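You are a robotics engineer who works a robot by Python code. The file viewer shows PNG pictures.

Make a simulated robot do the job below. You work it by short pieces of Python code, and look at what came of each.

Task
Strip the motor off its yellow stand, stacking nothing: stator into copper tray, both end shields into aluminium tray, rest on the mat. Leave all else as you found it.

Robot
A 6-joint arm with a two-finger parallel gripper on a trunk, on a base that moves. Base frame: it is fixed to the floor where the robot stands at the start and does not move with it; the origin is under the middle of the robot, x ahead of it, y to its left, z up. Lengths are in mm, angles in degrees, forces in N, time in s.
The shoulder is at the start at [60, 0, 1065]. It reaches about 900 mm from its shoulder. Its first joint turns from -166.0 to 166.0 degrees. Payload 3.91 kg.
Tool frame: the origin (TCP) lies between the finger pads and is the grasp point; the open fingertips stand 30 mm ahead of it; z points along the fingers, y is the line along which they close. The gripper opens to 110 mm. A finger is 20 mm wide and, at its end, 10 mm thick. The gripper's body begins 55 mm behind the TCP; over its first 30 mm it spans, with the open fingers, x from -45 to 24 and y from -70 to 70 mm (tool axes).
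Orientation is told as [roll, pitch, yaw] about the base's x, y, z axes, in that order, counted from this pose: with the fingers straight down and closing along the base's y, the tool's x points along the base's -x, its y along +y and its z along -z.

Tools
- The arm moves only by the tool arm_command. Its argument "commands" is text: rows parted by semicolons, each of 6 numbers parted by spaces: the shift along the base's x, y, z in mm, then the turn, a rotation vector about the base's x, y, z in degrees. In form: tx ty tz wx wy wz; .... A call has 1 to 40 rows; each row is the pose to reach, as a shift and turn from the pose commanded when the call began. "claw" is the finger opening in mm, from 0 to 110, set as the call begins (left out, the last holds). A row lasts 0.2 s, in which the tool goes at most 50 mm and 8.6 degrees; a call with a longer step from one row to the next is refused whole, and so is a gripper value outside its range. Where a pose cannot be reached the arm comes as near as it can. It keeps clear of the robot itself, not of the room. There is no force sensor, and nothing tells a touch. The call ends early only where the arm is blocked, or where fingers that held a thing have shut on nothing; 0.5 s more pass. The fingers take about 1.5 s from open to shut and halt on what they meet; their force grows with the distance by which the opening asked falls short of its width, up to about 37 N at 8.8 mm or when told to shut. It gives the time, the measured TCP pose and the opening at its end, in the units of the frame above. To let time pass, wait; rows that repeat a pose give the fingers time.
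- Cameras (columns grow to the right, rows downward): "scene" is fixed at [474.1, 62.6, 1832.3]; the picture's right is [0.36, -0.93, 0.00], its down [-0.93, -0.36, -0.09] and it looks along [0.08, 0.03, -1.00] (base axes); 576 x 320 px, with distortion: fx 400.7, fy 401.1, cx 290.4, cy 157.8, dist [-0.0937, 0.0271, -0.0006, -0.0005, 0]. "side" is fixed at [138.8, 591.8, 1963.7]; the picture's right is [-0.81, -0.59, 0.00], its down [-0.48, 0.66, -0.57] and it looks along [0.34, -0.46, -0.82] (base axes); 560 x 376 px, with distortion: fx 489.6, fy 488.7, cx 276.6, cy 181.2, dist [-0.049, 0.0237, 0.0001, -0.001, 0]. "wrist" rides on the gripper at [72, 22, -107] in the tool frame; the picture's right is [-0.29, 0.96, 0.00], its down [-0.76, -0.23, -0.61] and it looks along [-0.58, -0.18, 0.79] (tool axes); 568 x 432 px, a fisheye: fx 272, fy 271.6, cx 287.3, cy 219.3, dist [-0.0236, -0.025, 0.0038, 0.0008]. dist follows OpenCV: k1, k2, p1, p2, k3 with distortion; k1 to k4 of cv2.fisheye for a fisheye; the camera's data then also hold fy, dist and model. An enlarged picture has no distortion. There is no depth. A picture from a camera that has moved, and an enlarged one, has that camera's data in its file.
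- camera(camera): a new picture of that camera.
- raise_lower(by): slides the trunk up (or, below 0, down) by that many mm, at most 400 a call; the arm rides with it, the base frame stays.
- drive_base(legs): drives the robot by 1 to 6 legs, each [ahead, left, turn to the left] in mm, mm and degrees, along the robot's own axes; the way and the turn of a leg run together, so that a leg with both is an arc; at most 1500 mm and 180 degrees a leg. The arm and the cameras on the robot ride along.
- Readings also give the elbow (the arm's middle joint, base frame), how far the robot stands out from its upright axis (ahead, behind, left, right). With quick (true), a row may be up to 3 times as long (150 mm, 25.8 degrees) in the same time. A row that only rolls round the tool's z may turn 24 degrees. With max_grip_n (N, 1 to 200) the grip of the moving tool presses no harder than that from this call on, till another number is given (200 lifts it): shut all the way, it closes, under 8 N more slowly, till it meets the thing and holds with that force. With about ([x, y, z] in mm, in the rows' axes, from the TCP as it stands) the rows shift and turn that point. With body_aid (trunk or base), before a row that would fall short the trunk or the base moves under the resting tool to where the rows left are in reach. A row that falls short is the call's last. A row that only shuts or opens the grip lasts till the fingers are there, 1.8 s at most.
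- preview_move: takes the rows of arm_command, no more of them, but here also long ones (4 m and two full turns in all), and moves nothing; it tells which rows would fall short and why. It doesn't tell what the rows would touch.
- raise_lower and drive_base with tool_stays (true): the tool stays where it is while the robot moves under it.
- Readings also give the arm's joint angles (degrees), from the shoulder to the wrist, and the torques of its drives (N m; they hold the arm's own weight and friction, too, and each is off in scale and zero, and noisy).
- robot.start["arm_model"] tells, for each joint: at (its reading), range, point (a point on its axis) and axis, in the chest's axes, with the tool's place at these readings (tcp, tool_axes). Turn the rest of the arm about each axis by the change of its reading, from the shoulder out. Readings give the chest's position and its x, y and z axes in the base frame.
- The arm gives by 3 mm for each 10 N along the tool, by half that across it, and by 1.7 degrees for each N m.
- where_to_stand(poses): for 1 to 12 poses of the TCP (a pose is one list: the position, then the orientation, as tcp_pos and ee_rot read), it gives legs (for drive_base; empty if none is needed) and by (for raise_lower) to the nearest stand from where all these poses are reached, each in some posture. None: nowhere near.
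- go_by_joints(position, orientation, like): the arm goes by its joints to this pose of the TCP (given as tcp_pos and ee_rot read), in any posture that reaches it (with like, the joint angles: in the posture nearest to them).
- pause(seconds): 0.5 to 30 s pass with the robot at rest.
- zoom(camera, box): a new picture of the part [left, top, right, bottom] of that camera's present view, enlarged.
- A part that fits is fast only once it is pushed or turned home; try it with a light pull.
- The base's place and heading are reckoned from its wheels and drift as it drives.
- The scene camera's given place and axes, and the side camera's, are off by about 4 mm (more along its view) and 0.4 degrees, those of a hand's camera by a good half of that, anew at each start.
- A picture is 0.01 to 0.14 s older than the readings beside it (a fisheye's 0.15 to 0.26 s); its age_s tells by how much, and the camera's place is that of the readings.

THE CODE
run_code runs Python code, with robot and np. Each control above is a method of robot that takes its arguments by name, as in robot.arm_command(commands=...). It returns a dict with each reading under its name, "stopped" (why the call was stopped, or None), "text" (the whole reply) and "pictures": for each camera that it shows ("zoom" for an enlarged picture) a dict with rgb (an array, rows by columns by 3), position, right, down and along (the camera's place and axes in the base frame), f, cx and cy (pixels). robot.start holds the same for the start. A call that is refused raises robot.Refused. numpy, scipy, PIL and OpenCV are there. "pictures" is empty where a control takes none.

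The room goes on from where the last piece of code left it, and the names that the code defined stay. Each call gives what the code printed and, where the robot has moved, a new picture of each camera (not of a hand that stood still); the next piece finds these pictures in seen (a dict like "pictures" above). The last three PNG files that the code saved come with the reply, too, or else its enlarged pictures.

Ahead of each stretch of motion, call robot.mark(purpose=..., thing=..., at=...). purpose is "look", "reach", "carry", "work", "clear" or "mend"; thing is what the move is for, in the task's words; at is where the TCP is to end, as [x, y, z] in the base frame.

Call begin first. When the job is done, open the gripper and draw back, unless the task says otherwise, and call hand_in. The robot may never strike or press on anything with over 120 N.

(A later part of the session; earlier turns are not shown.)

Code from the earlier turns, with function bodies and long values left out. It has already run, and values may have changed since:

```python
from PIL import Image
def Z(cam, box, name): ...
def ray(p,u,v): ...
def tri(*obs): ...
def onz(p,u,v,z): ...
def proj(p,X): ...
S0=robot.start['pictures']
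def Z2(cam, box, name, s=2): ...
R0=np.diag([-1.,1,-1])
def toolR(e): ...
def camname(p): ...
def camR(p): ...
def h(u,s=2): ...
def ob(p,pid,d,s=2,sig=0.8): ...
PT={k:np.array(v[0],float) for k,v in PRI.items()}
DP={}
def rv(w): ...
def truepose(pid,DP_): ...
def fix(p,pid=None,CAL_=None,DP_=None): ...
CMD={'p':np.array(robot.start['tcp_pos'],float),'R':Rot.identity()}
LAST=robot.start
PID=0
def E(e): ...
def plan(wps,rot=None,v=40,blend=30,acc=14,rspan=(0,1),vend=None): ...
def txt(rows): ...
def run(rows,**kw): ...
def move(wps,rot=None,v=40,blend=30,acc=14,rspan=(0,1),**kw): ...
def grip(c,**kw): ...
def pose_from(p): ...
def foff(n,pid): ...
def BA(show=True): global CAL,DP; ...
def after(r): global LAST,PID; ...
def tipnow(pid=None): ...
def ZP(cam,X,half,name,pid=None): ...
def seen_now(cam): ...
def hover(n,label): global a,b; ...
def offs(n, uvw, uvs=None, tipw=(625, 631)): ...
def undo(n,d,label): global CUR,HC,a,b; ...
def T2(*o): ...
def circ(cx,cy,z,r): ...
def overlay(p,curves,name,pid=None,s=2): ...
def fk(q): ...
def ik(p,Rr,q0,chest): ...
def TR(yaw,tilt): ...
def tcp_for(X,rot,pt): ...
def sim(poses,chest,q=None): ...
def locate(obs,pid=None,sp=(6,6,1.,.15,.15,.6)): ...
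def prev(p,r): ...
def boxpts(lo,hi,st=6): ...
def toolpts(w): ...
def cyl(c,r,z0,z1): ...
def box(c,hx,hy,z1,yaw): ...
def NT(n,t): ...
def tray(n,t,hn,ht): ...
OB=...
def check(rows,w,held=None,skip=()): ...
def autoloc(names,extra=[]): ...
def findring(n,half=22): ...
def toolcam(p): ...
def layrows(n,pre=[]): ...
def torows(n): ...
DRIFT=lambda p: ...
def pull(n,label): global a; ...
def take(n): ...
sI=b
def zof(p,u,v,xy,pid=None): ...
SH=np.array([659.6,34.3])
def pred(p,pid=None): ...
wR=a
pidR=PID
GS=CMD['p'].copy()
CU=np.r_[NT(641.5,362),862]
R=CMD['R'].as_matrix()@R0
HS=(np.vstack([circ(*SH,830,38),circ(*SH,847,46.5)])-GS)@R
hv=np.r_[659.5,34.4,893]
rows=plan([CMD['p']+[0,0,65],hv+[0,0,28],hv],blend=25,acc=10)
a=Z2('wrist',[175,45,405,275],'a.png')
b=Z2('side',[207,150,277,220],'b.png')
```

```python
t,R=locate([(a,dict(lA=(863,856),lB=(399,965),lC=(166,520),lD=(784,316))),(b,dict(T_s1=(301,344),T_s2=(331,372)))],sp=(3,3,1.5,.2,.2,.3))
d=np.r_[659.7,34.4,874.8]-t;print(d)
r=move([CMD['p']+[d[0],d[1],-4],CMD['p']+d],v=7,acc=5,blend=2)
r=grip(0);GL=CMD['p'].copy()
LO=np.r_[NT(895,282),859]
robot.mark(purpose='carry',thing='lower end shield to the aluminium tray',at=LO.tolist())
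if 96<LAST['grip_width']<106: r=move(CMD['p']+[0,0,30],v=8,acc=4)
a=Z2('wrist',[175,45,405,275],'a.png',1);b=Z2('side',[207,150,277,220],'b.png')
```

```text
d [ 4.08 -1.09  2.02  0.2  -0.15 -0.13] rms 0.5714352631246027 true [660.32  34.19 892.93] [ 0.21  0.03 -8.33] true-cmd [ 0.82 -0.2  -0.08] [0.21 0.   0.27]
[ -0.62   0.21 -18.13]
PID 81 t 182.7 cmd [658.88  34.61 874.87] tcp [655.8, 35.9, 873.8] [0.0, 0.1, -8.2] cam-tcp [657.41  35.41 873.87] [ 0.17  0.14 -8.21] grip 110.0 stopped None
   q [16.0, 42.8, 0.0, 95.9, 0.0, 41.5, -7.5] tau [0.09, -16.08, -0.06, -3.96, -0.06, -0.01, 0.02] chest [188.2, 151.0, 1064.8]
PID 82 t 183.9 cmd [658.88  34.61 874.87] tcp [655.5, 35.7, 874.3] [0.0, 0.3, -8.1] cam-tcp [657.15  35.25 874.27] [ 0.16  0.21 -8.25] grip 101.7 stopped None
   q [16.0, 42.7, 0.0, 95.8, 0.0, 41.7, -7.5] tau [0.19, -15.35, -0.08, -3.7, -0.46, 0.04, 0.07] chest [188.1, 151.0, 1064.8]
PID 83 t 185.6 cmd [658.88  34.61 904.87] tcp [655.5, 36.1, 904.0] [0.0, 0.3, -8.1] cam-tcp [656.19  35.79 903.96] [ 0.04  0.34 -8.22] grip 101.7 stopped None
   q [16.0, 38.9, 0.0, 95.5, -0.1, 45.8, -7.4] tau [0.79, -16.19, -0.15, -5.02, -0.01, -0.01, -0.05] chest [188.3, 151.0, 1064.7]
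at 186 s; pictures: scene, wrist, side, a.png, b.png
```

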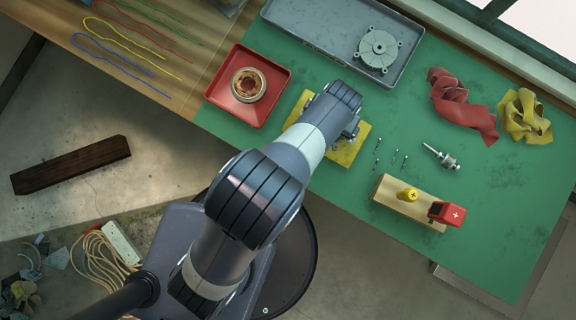

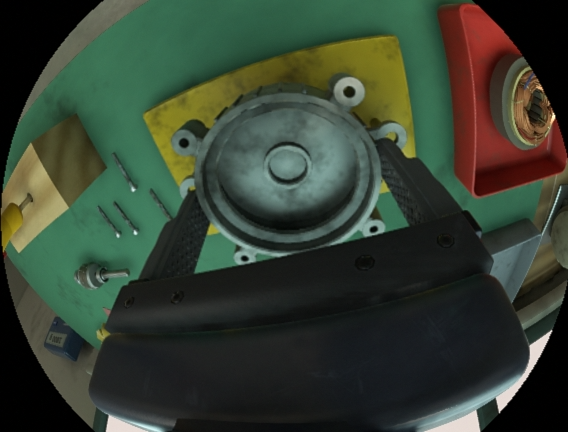

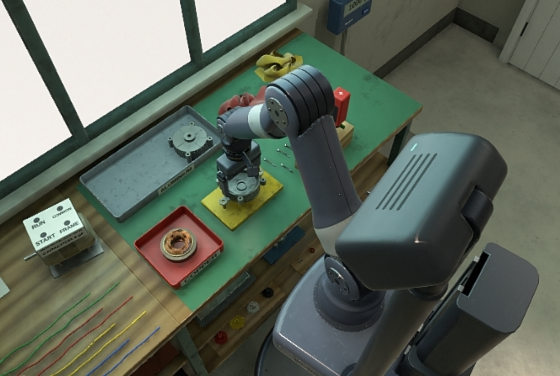

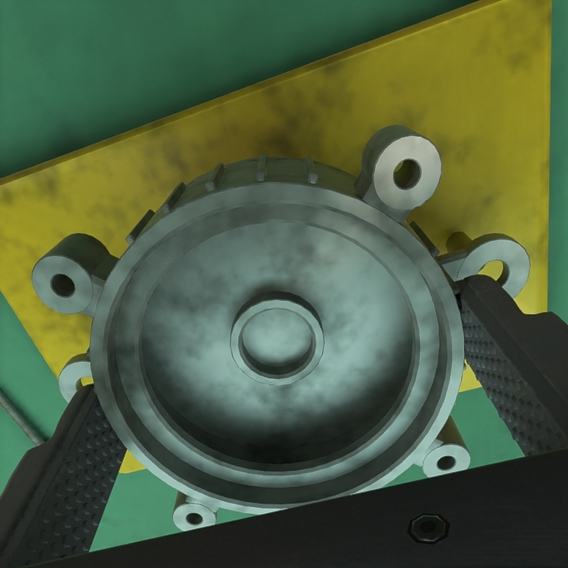

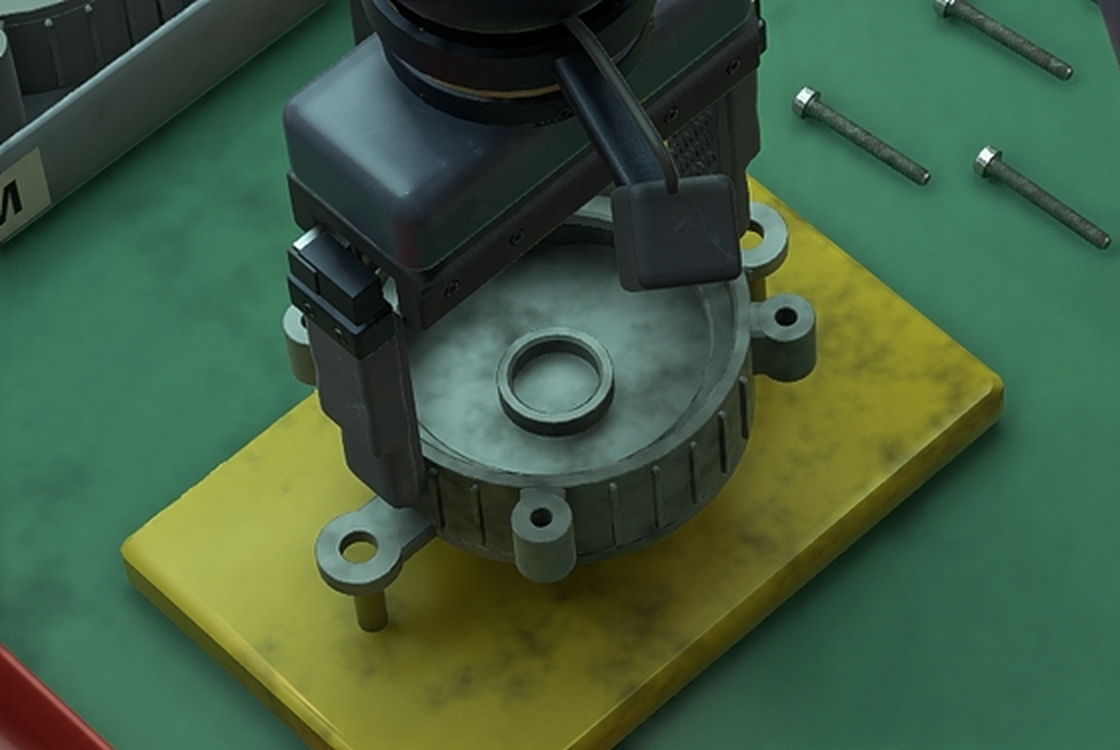

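```python
print('stand top',zof(b,373,620,PT['pin1'][:2]))
for k in['lower','earA2','earB2','earC2','earD2']: OB.pop(k)
OB['pin1']=cyl(PT['pin1'],4,816,841.5);OB['pin2']=cyl(PT['pin2'],4,816,841.5)
R=CMD['R'].as_matrix()@R0
HS=(np.vstack([circ(*SH,820,52),circ(*PT['pin1'][:2],820,11),circ(*PT['pin2'][:2],820,11)]+[circ(*PT[k][:2],842,7.3) for k in('lA','lB','lC','lD')])-GL)@R
rows=plan([[GL[0],GL[1],925],[LO[0],LO[1],922],[LO[0],LO[1],866]],blend=22,v=30,acc=7);check(rows,102,HS)
pv=robot.preview_move(commands=txt(rows))['text'];print(pv)
if 'every row' in pv: r=run(rows)
b=ZP('side',LO-[0,50,30],55,'b.png')
```

```text
stand top [670.05 101.28 819.29]
16 rows; near: {('held', 'pin1'): (11.0, 0), ('held', 'pin2'): (11.0, 0), ('held', 'al'): (22.8, 32), ('held', 'upper'): (24.8, 32), ('held', 'mat'): (8.1, 16)}
every row is in reach
PID 84 t 189.7 cmd [926.98 145.81 866.  ] tcp [924.2, 147.5, 865.6] [0.0, 0.2, -8.1] cam-tcp [924.64 146.65 865.5 ] [-0.03  0.25 -8.22] grip 101.7 stopped None
   q [0.6, 78.8, 0.0, 22.0, 0.0, 79.3, 7.9] tau [0.55, -26.81, -0.12, -7.68, -0.02, 0.08, -0.02] chest [190.0, 151.7, 1064.7]
at 190 s; pictures: scene, wrist, side, b.png
```

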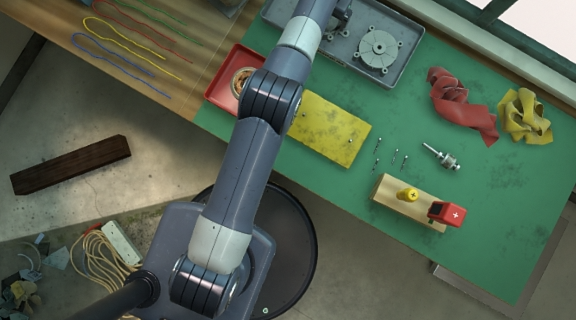

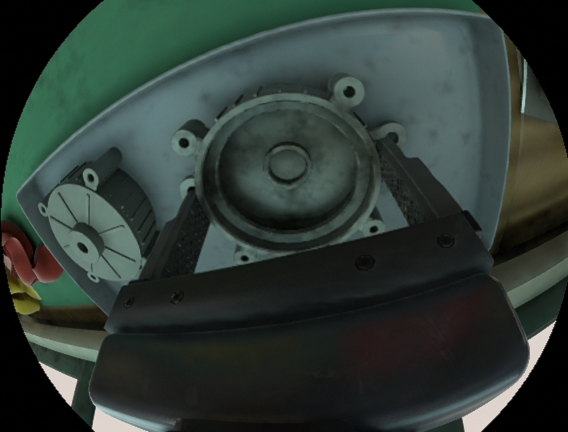

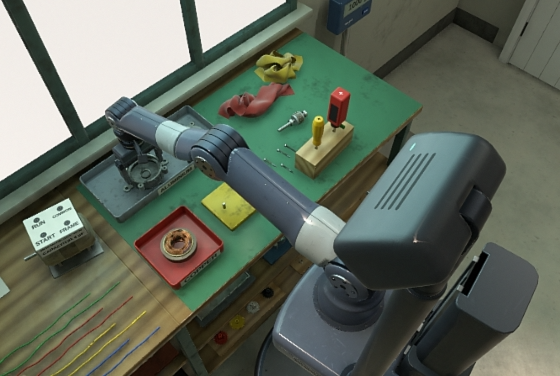

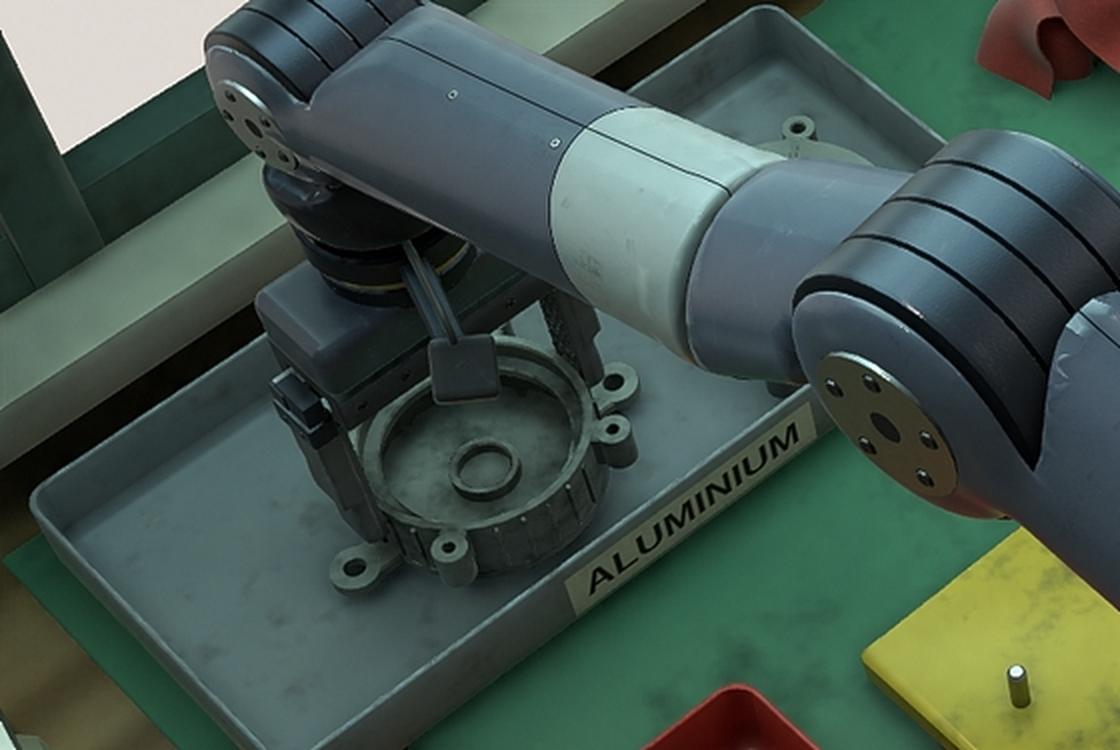

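```python
r=move([LO[0],LO[1],858.3],v=3,acc=3)
```

```text
PID 85 t 190.6 cmd [926.98 145.81 858.3 ] tcp [924.1, 148.0, 861.4] [0.0, 0.2, -8.1] cam-tcp [923.92 146.14 860.59] [ 0.04  0.24 -8.17] grip 101.7 stopped None
   q [0.6, 79.4, 0.0, 21.7, 0.0, 79.1, 7.8] tau [0.42, -23.16, -0.06, -6.7, 0.0, -0.12, -0.03] chest [189.7, 151.7, 1064.9]
at 191 s; pictures: scene, wrist, side
```

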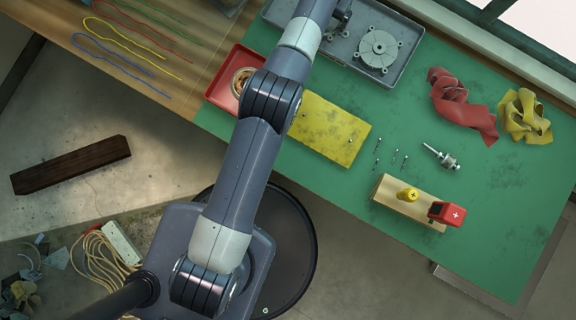

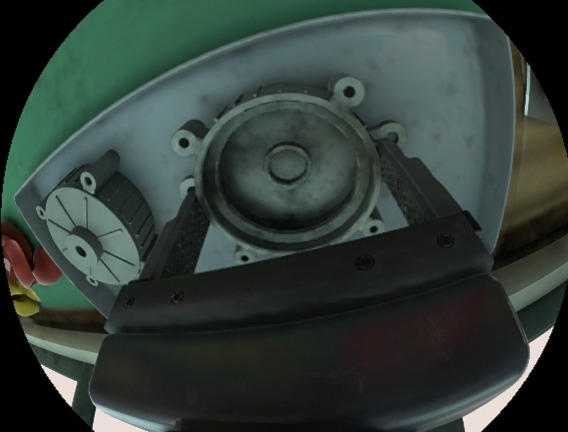

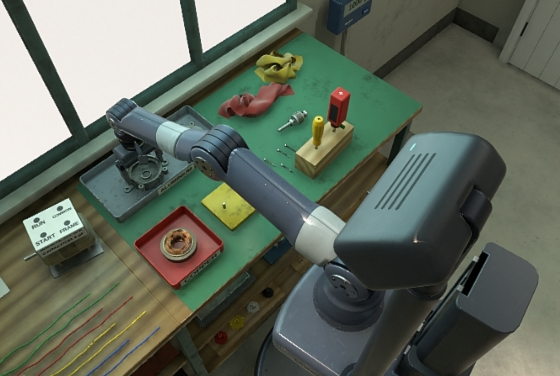

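```python
END=[590,145,1080]
robot.mark(purpose='clear',thing='lower end shield',at=END)
r=grip(110)
rows=plan([[LO[0],LO[1],935],END],blend=30,acc=10);pv=robot.preview_move(commands=txt(rows))['text'];print(pv)
if 'every row' in pv: r=run(rows)
robot.pause(seconds=1)
f1=Z2('side',[65,50,385,300],'a.png');f2=Z2('scene',[190,0,576,245],'b.png')
D=[]
for cam in('scene','side'):
    p=robot.camera(camera=cam)['pictures'][cam]['rgb'];D.append(np.clip(np.abs(p.astype(int)-S0[cam]['rgb']).mean(2)*4,0,255).astype(np.uint8)[:320,:560])
Image.fromarray(np.hstack(D)).save('c.png')
```

```text
PID 86 t 191.2 cmd [926.98 145.81 858.3 ] tcp [924.3, 146.9, 857.6] [0.0, 0.3, -8.1] cam-tcp [925.18 146.77 857.41] [-0.    0.23 -8.23] grip 110.1 stopped None
   q [0.6, 79.7, 0.0, 21.5, 0.0, 79.0, 7.9] tau [0.2, -25.56, -0.12, -6.87, -0.05, -0.03, 0.0] chest [189.9, 151.7, 1064.7]
every row is in reach
PID 87 t 195.3 cmd [ 590.  145. 1080.] tcp [587.3, 146.0, 1080.4] [0.0, 0.3, -8.1] cam-tcp [ 586.53  145.2  1079.67] [-0.02  0.26 -8.2 ] grip 110.1 stopped None
   q [1.2, 10.2, 0.0, 99.8, 0.0, 70.3, 7.2] tau [0.64, -8.44, -0.11, -6.9, 0.0, 0.04, -0.03] chest [188.1, 149.5, 1064.1]
at 196 s; pictures: scene, wrist, side, a.png, b.png, c.png
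```

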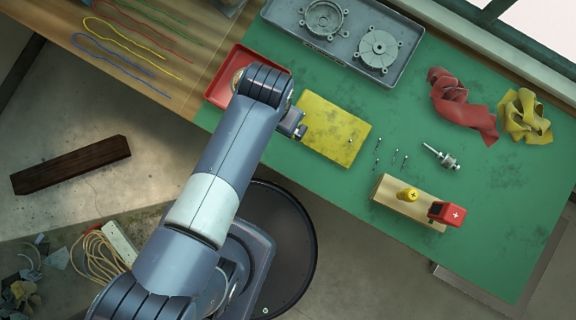

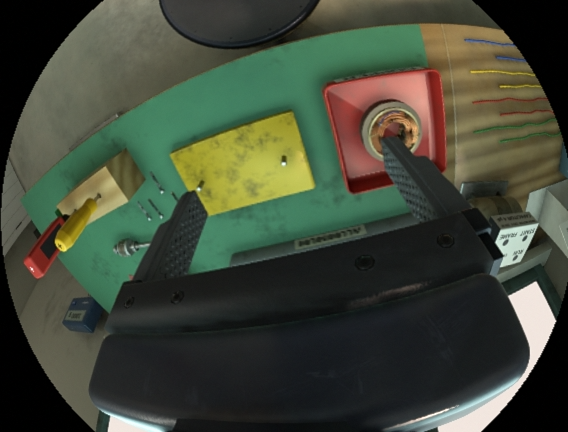

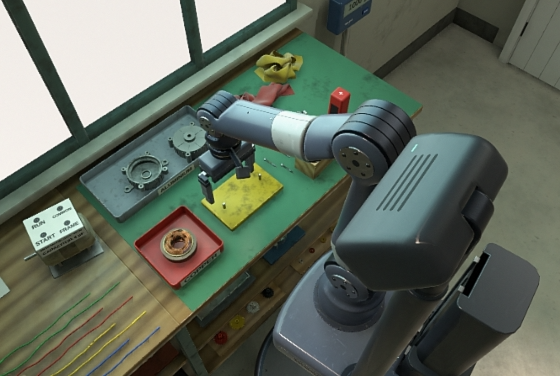

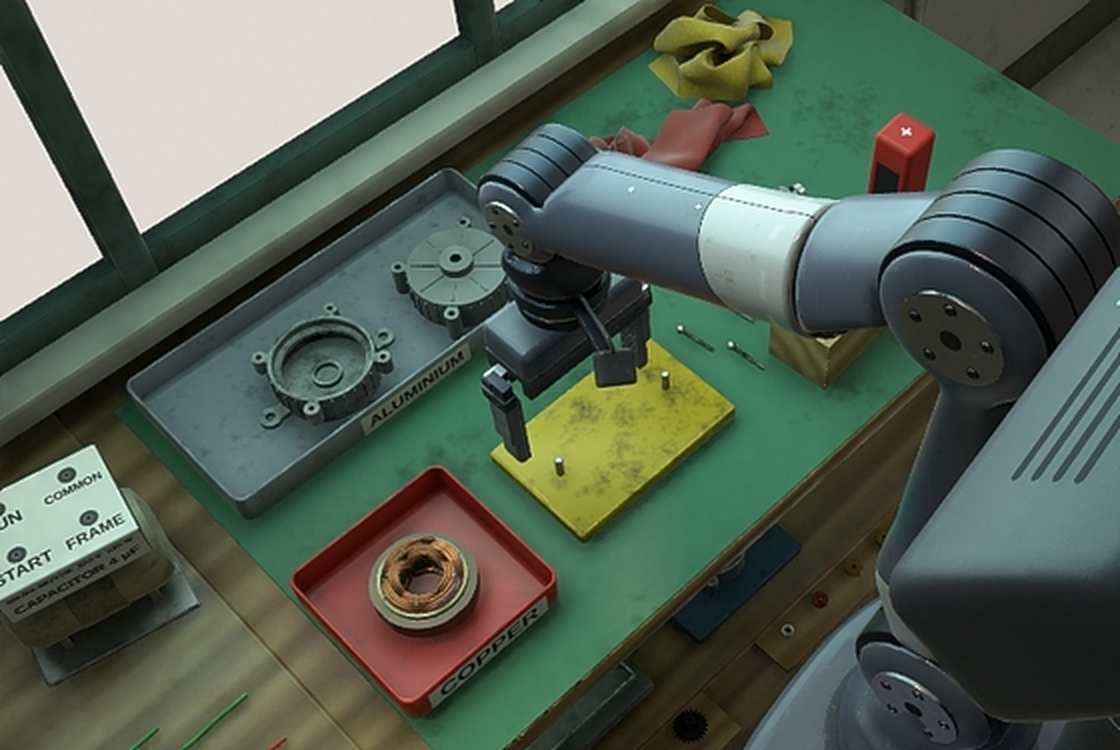

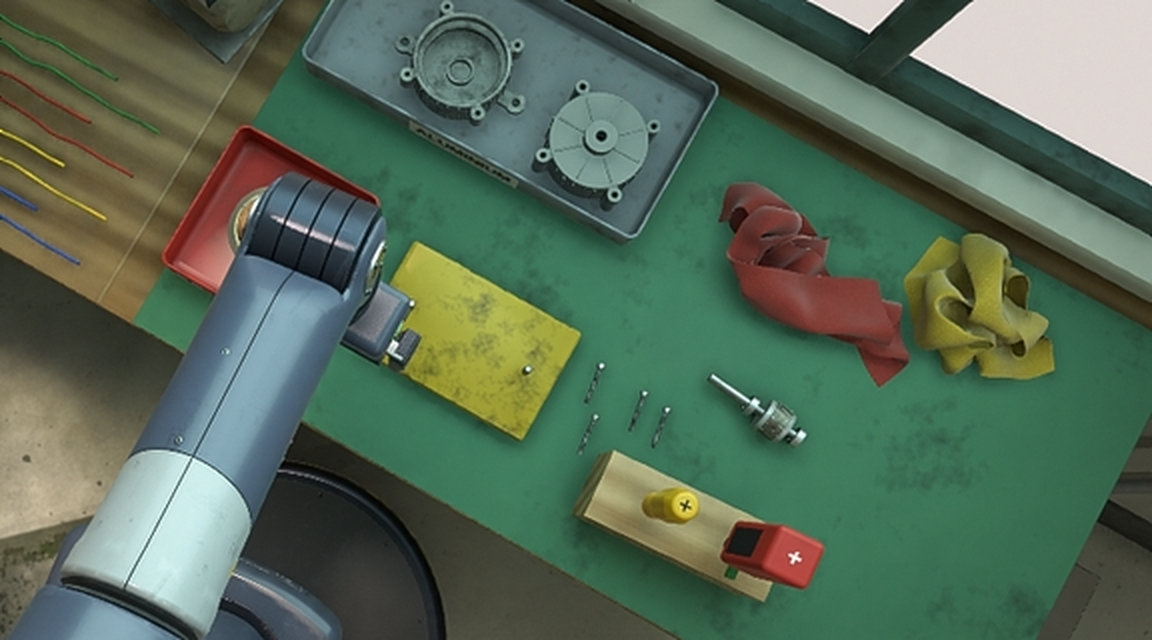

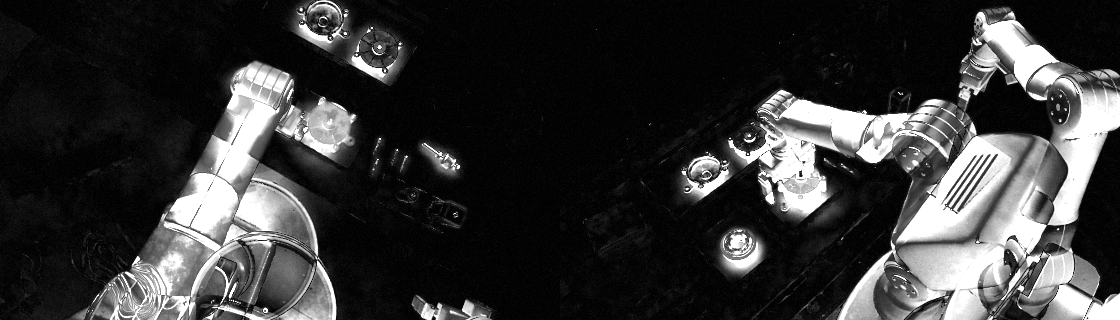

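Request:
hand_in()

```text
Handed in.
```

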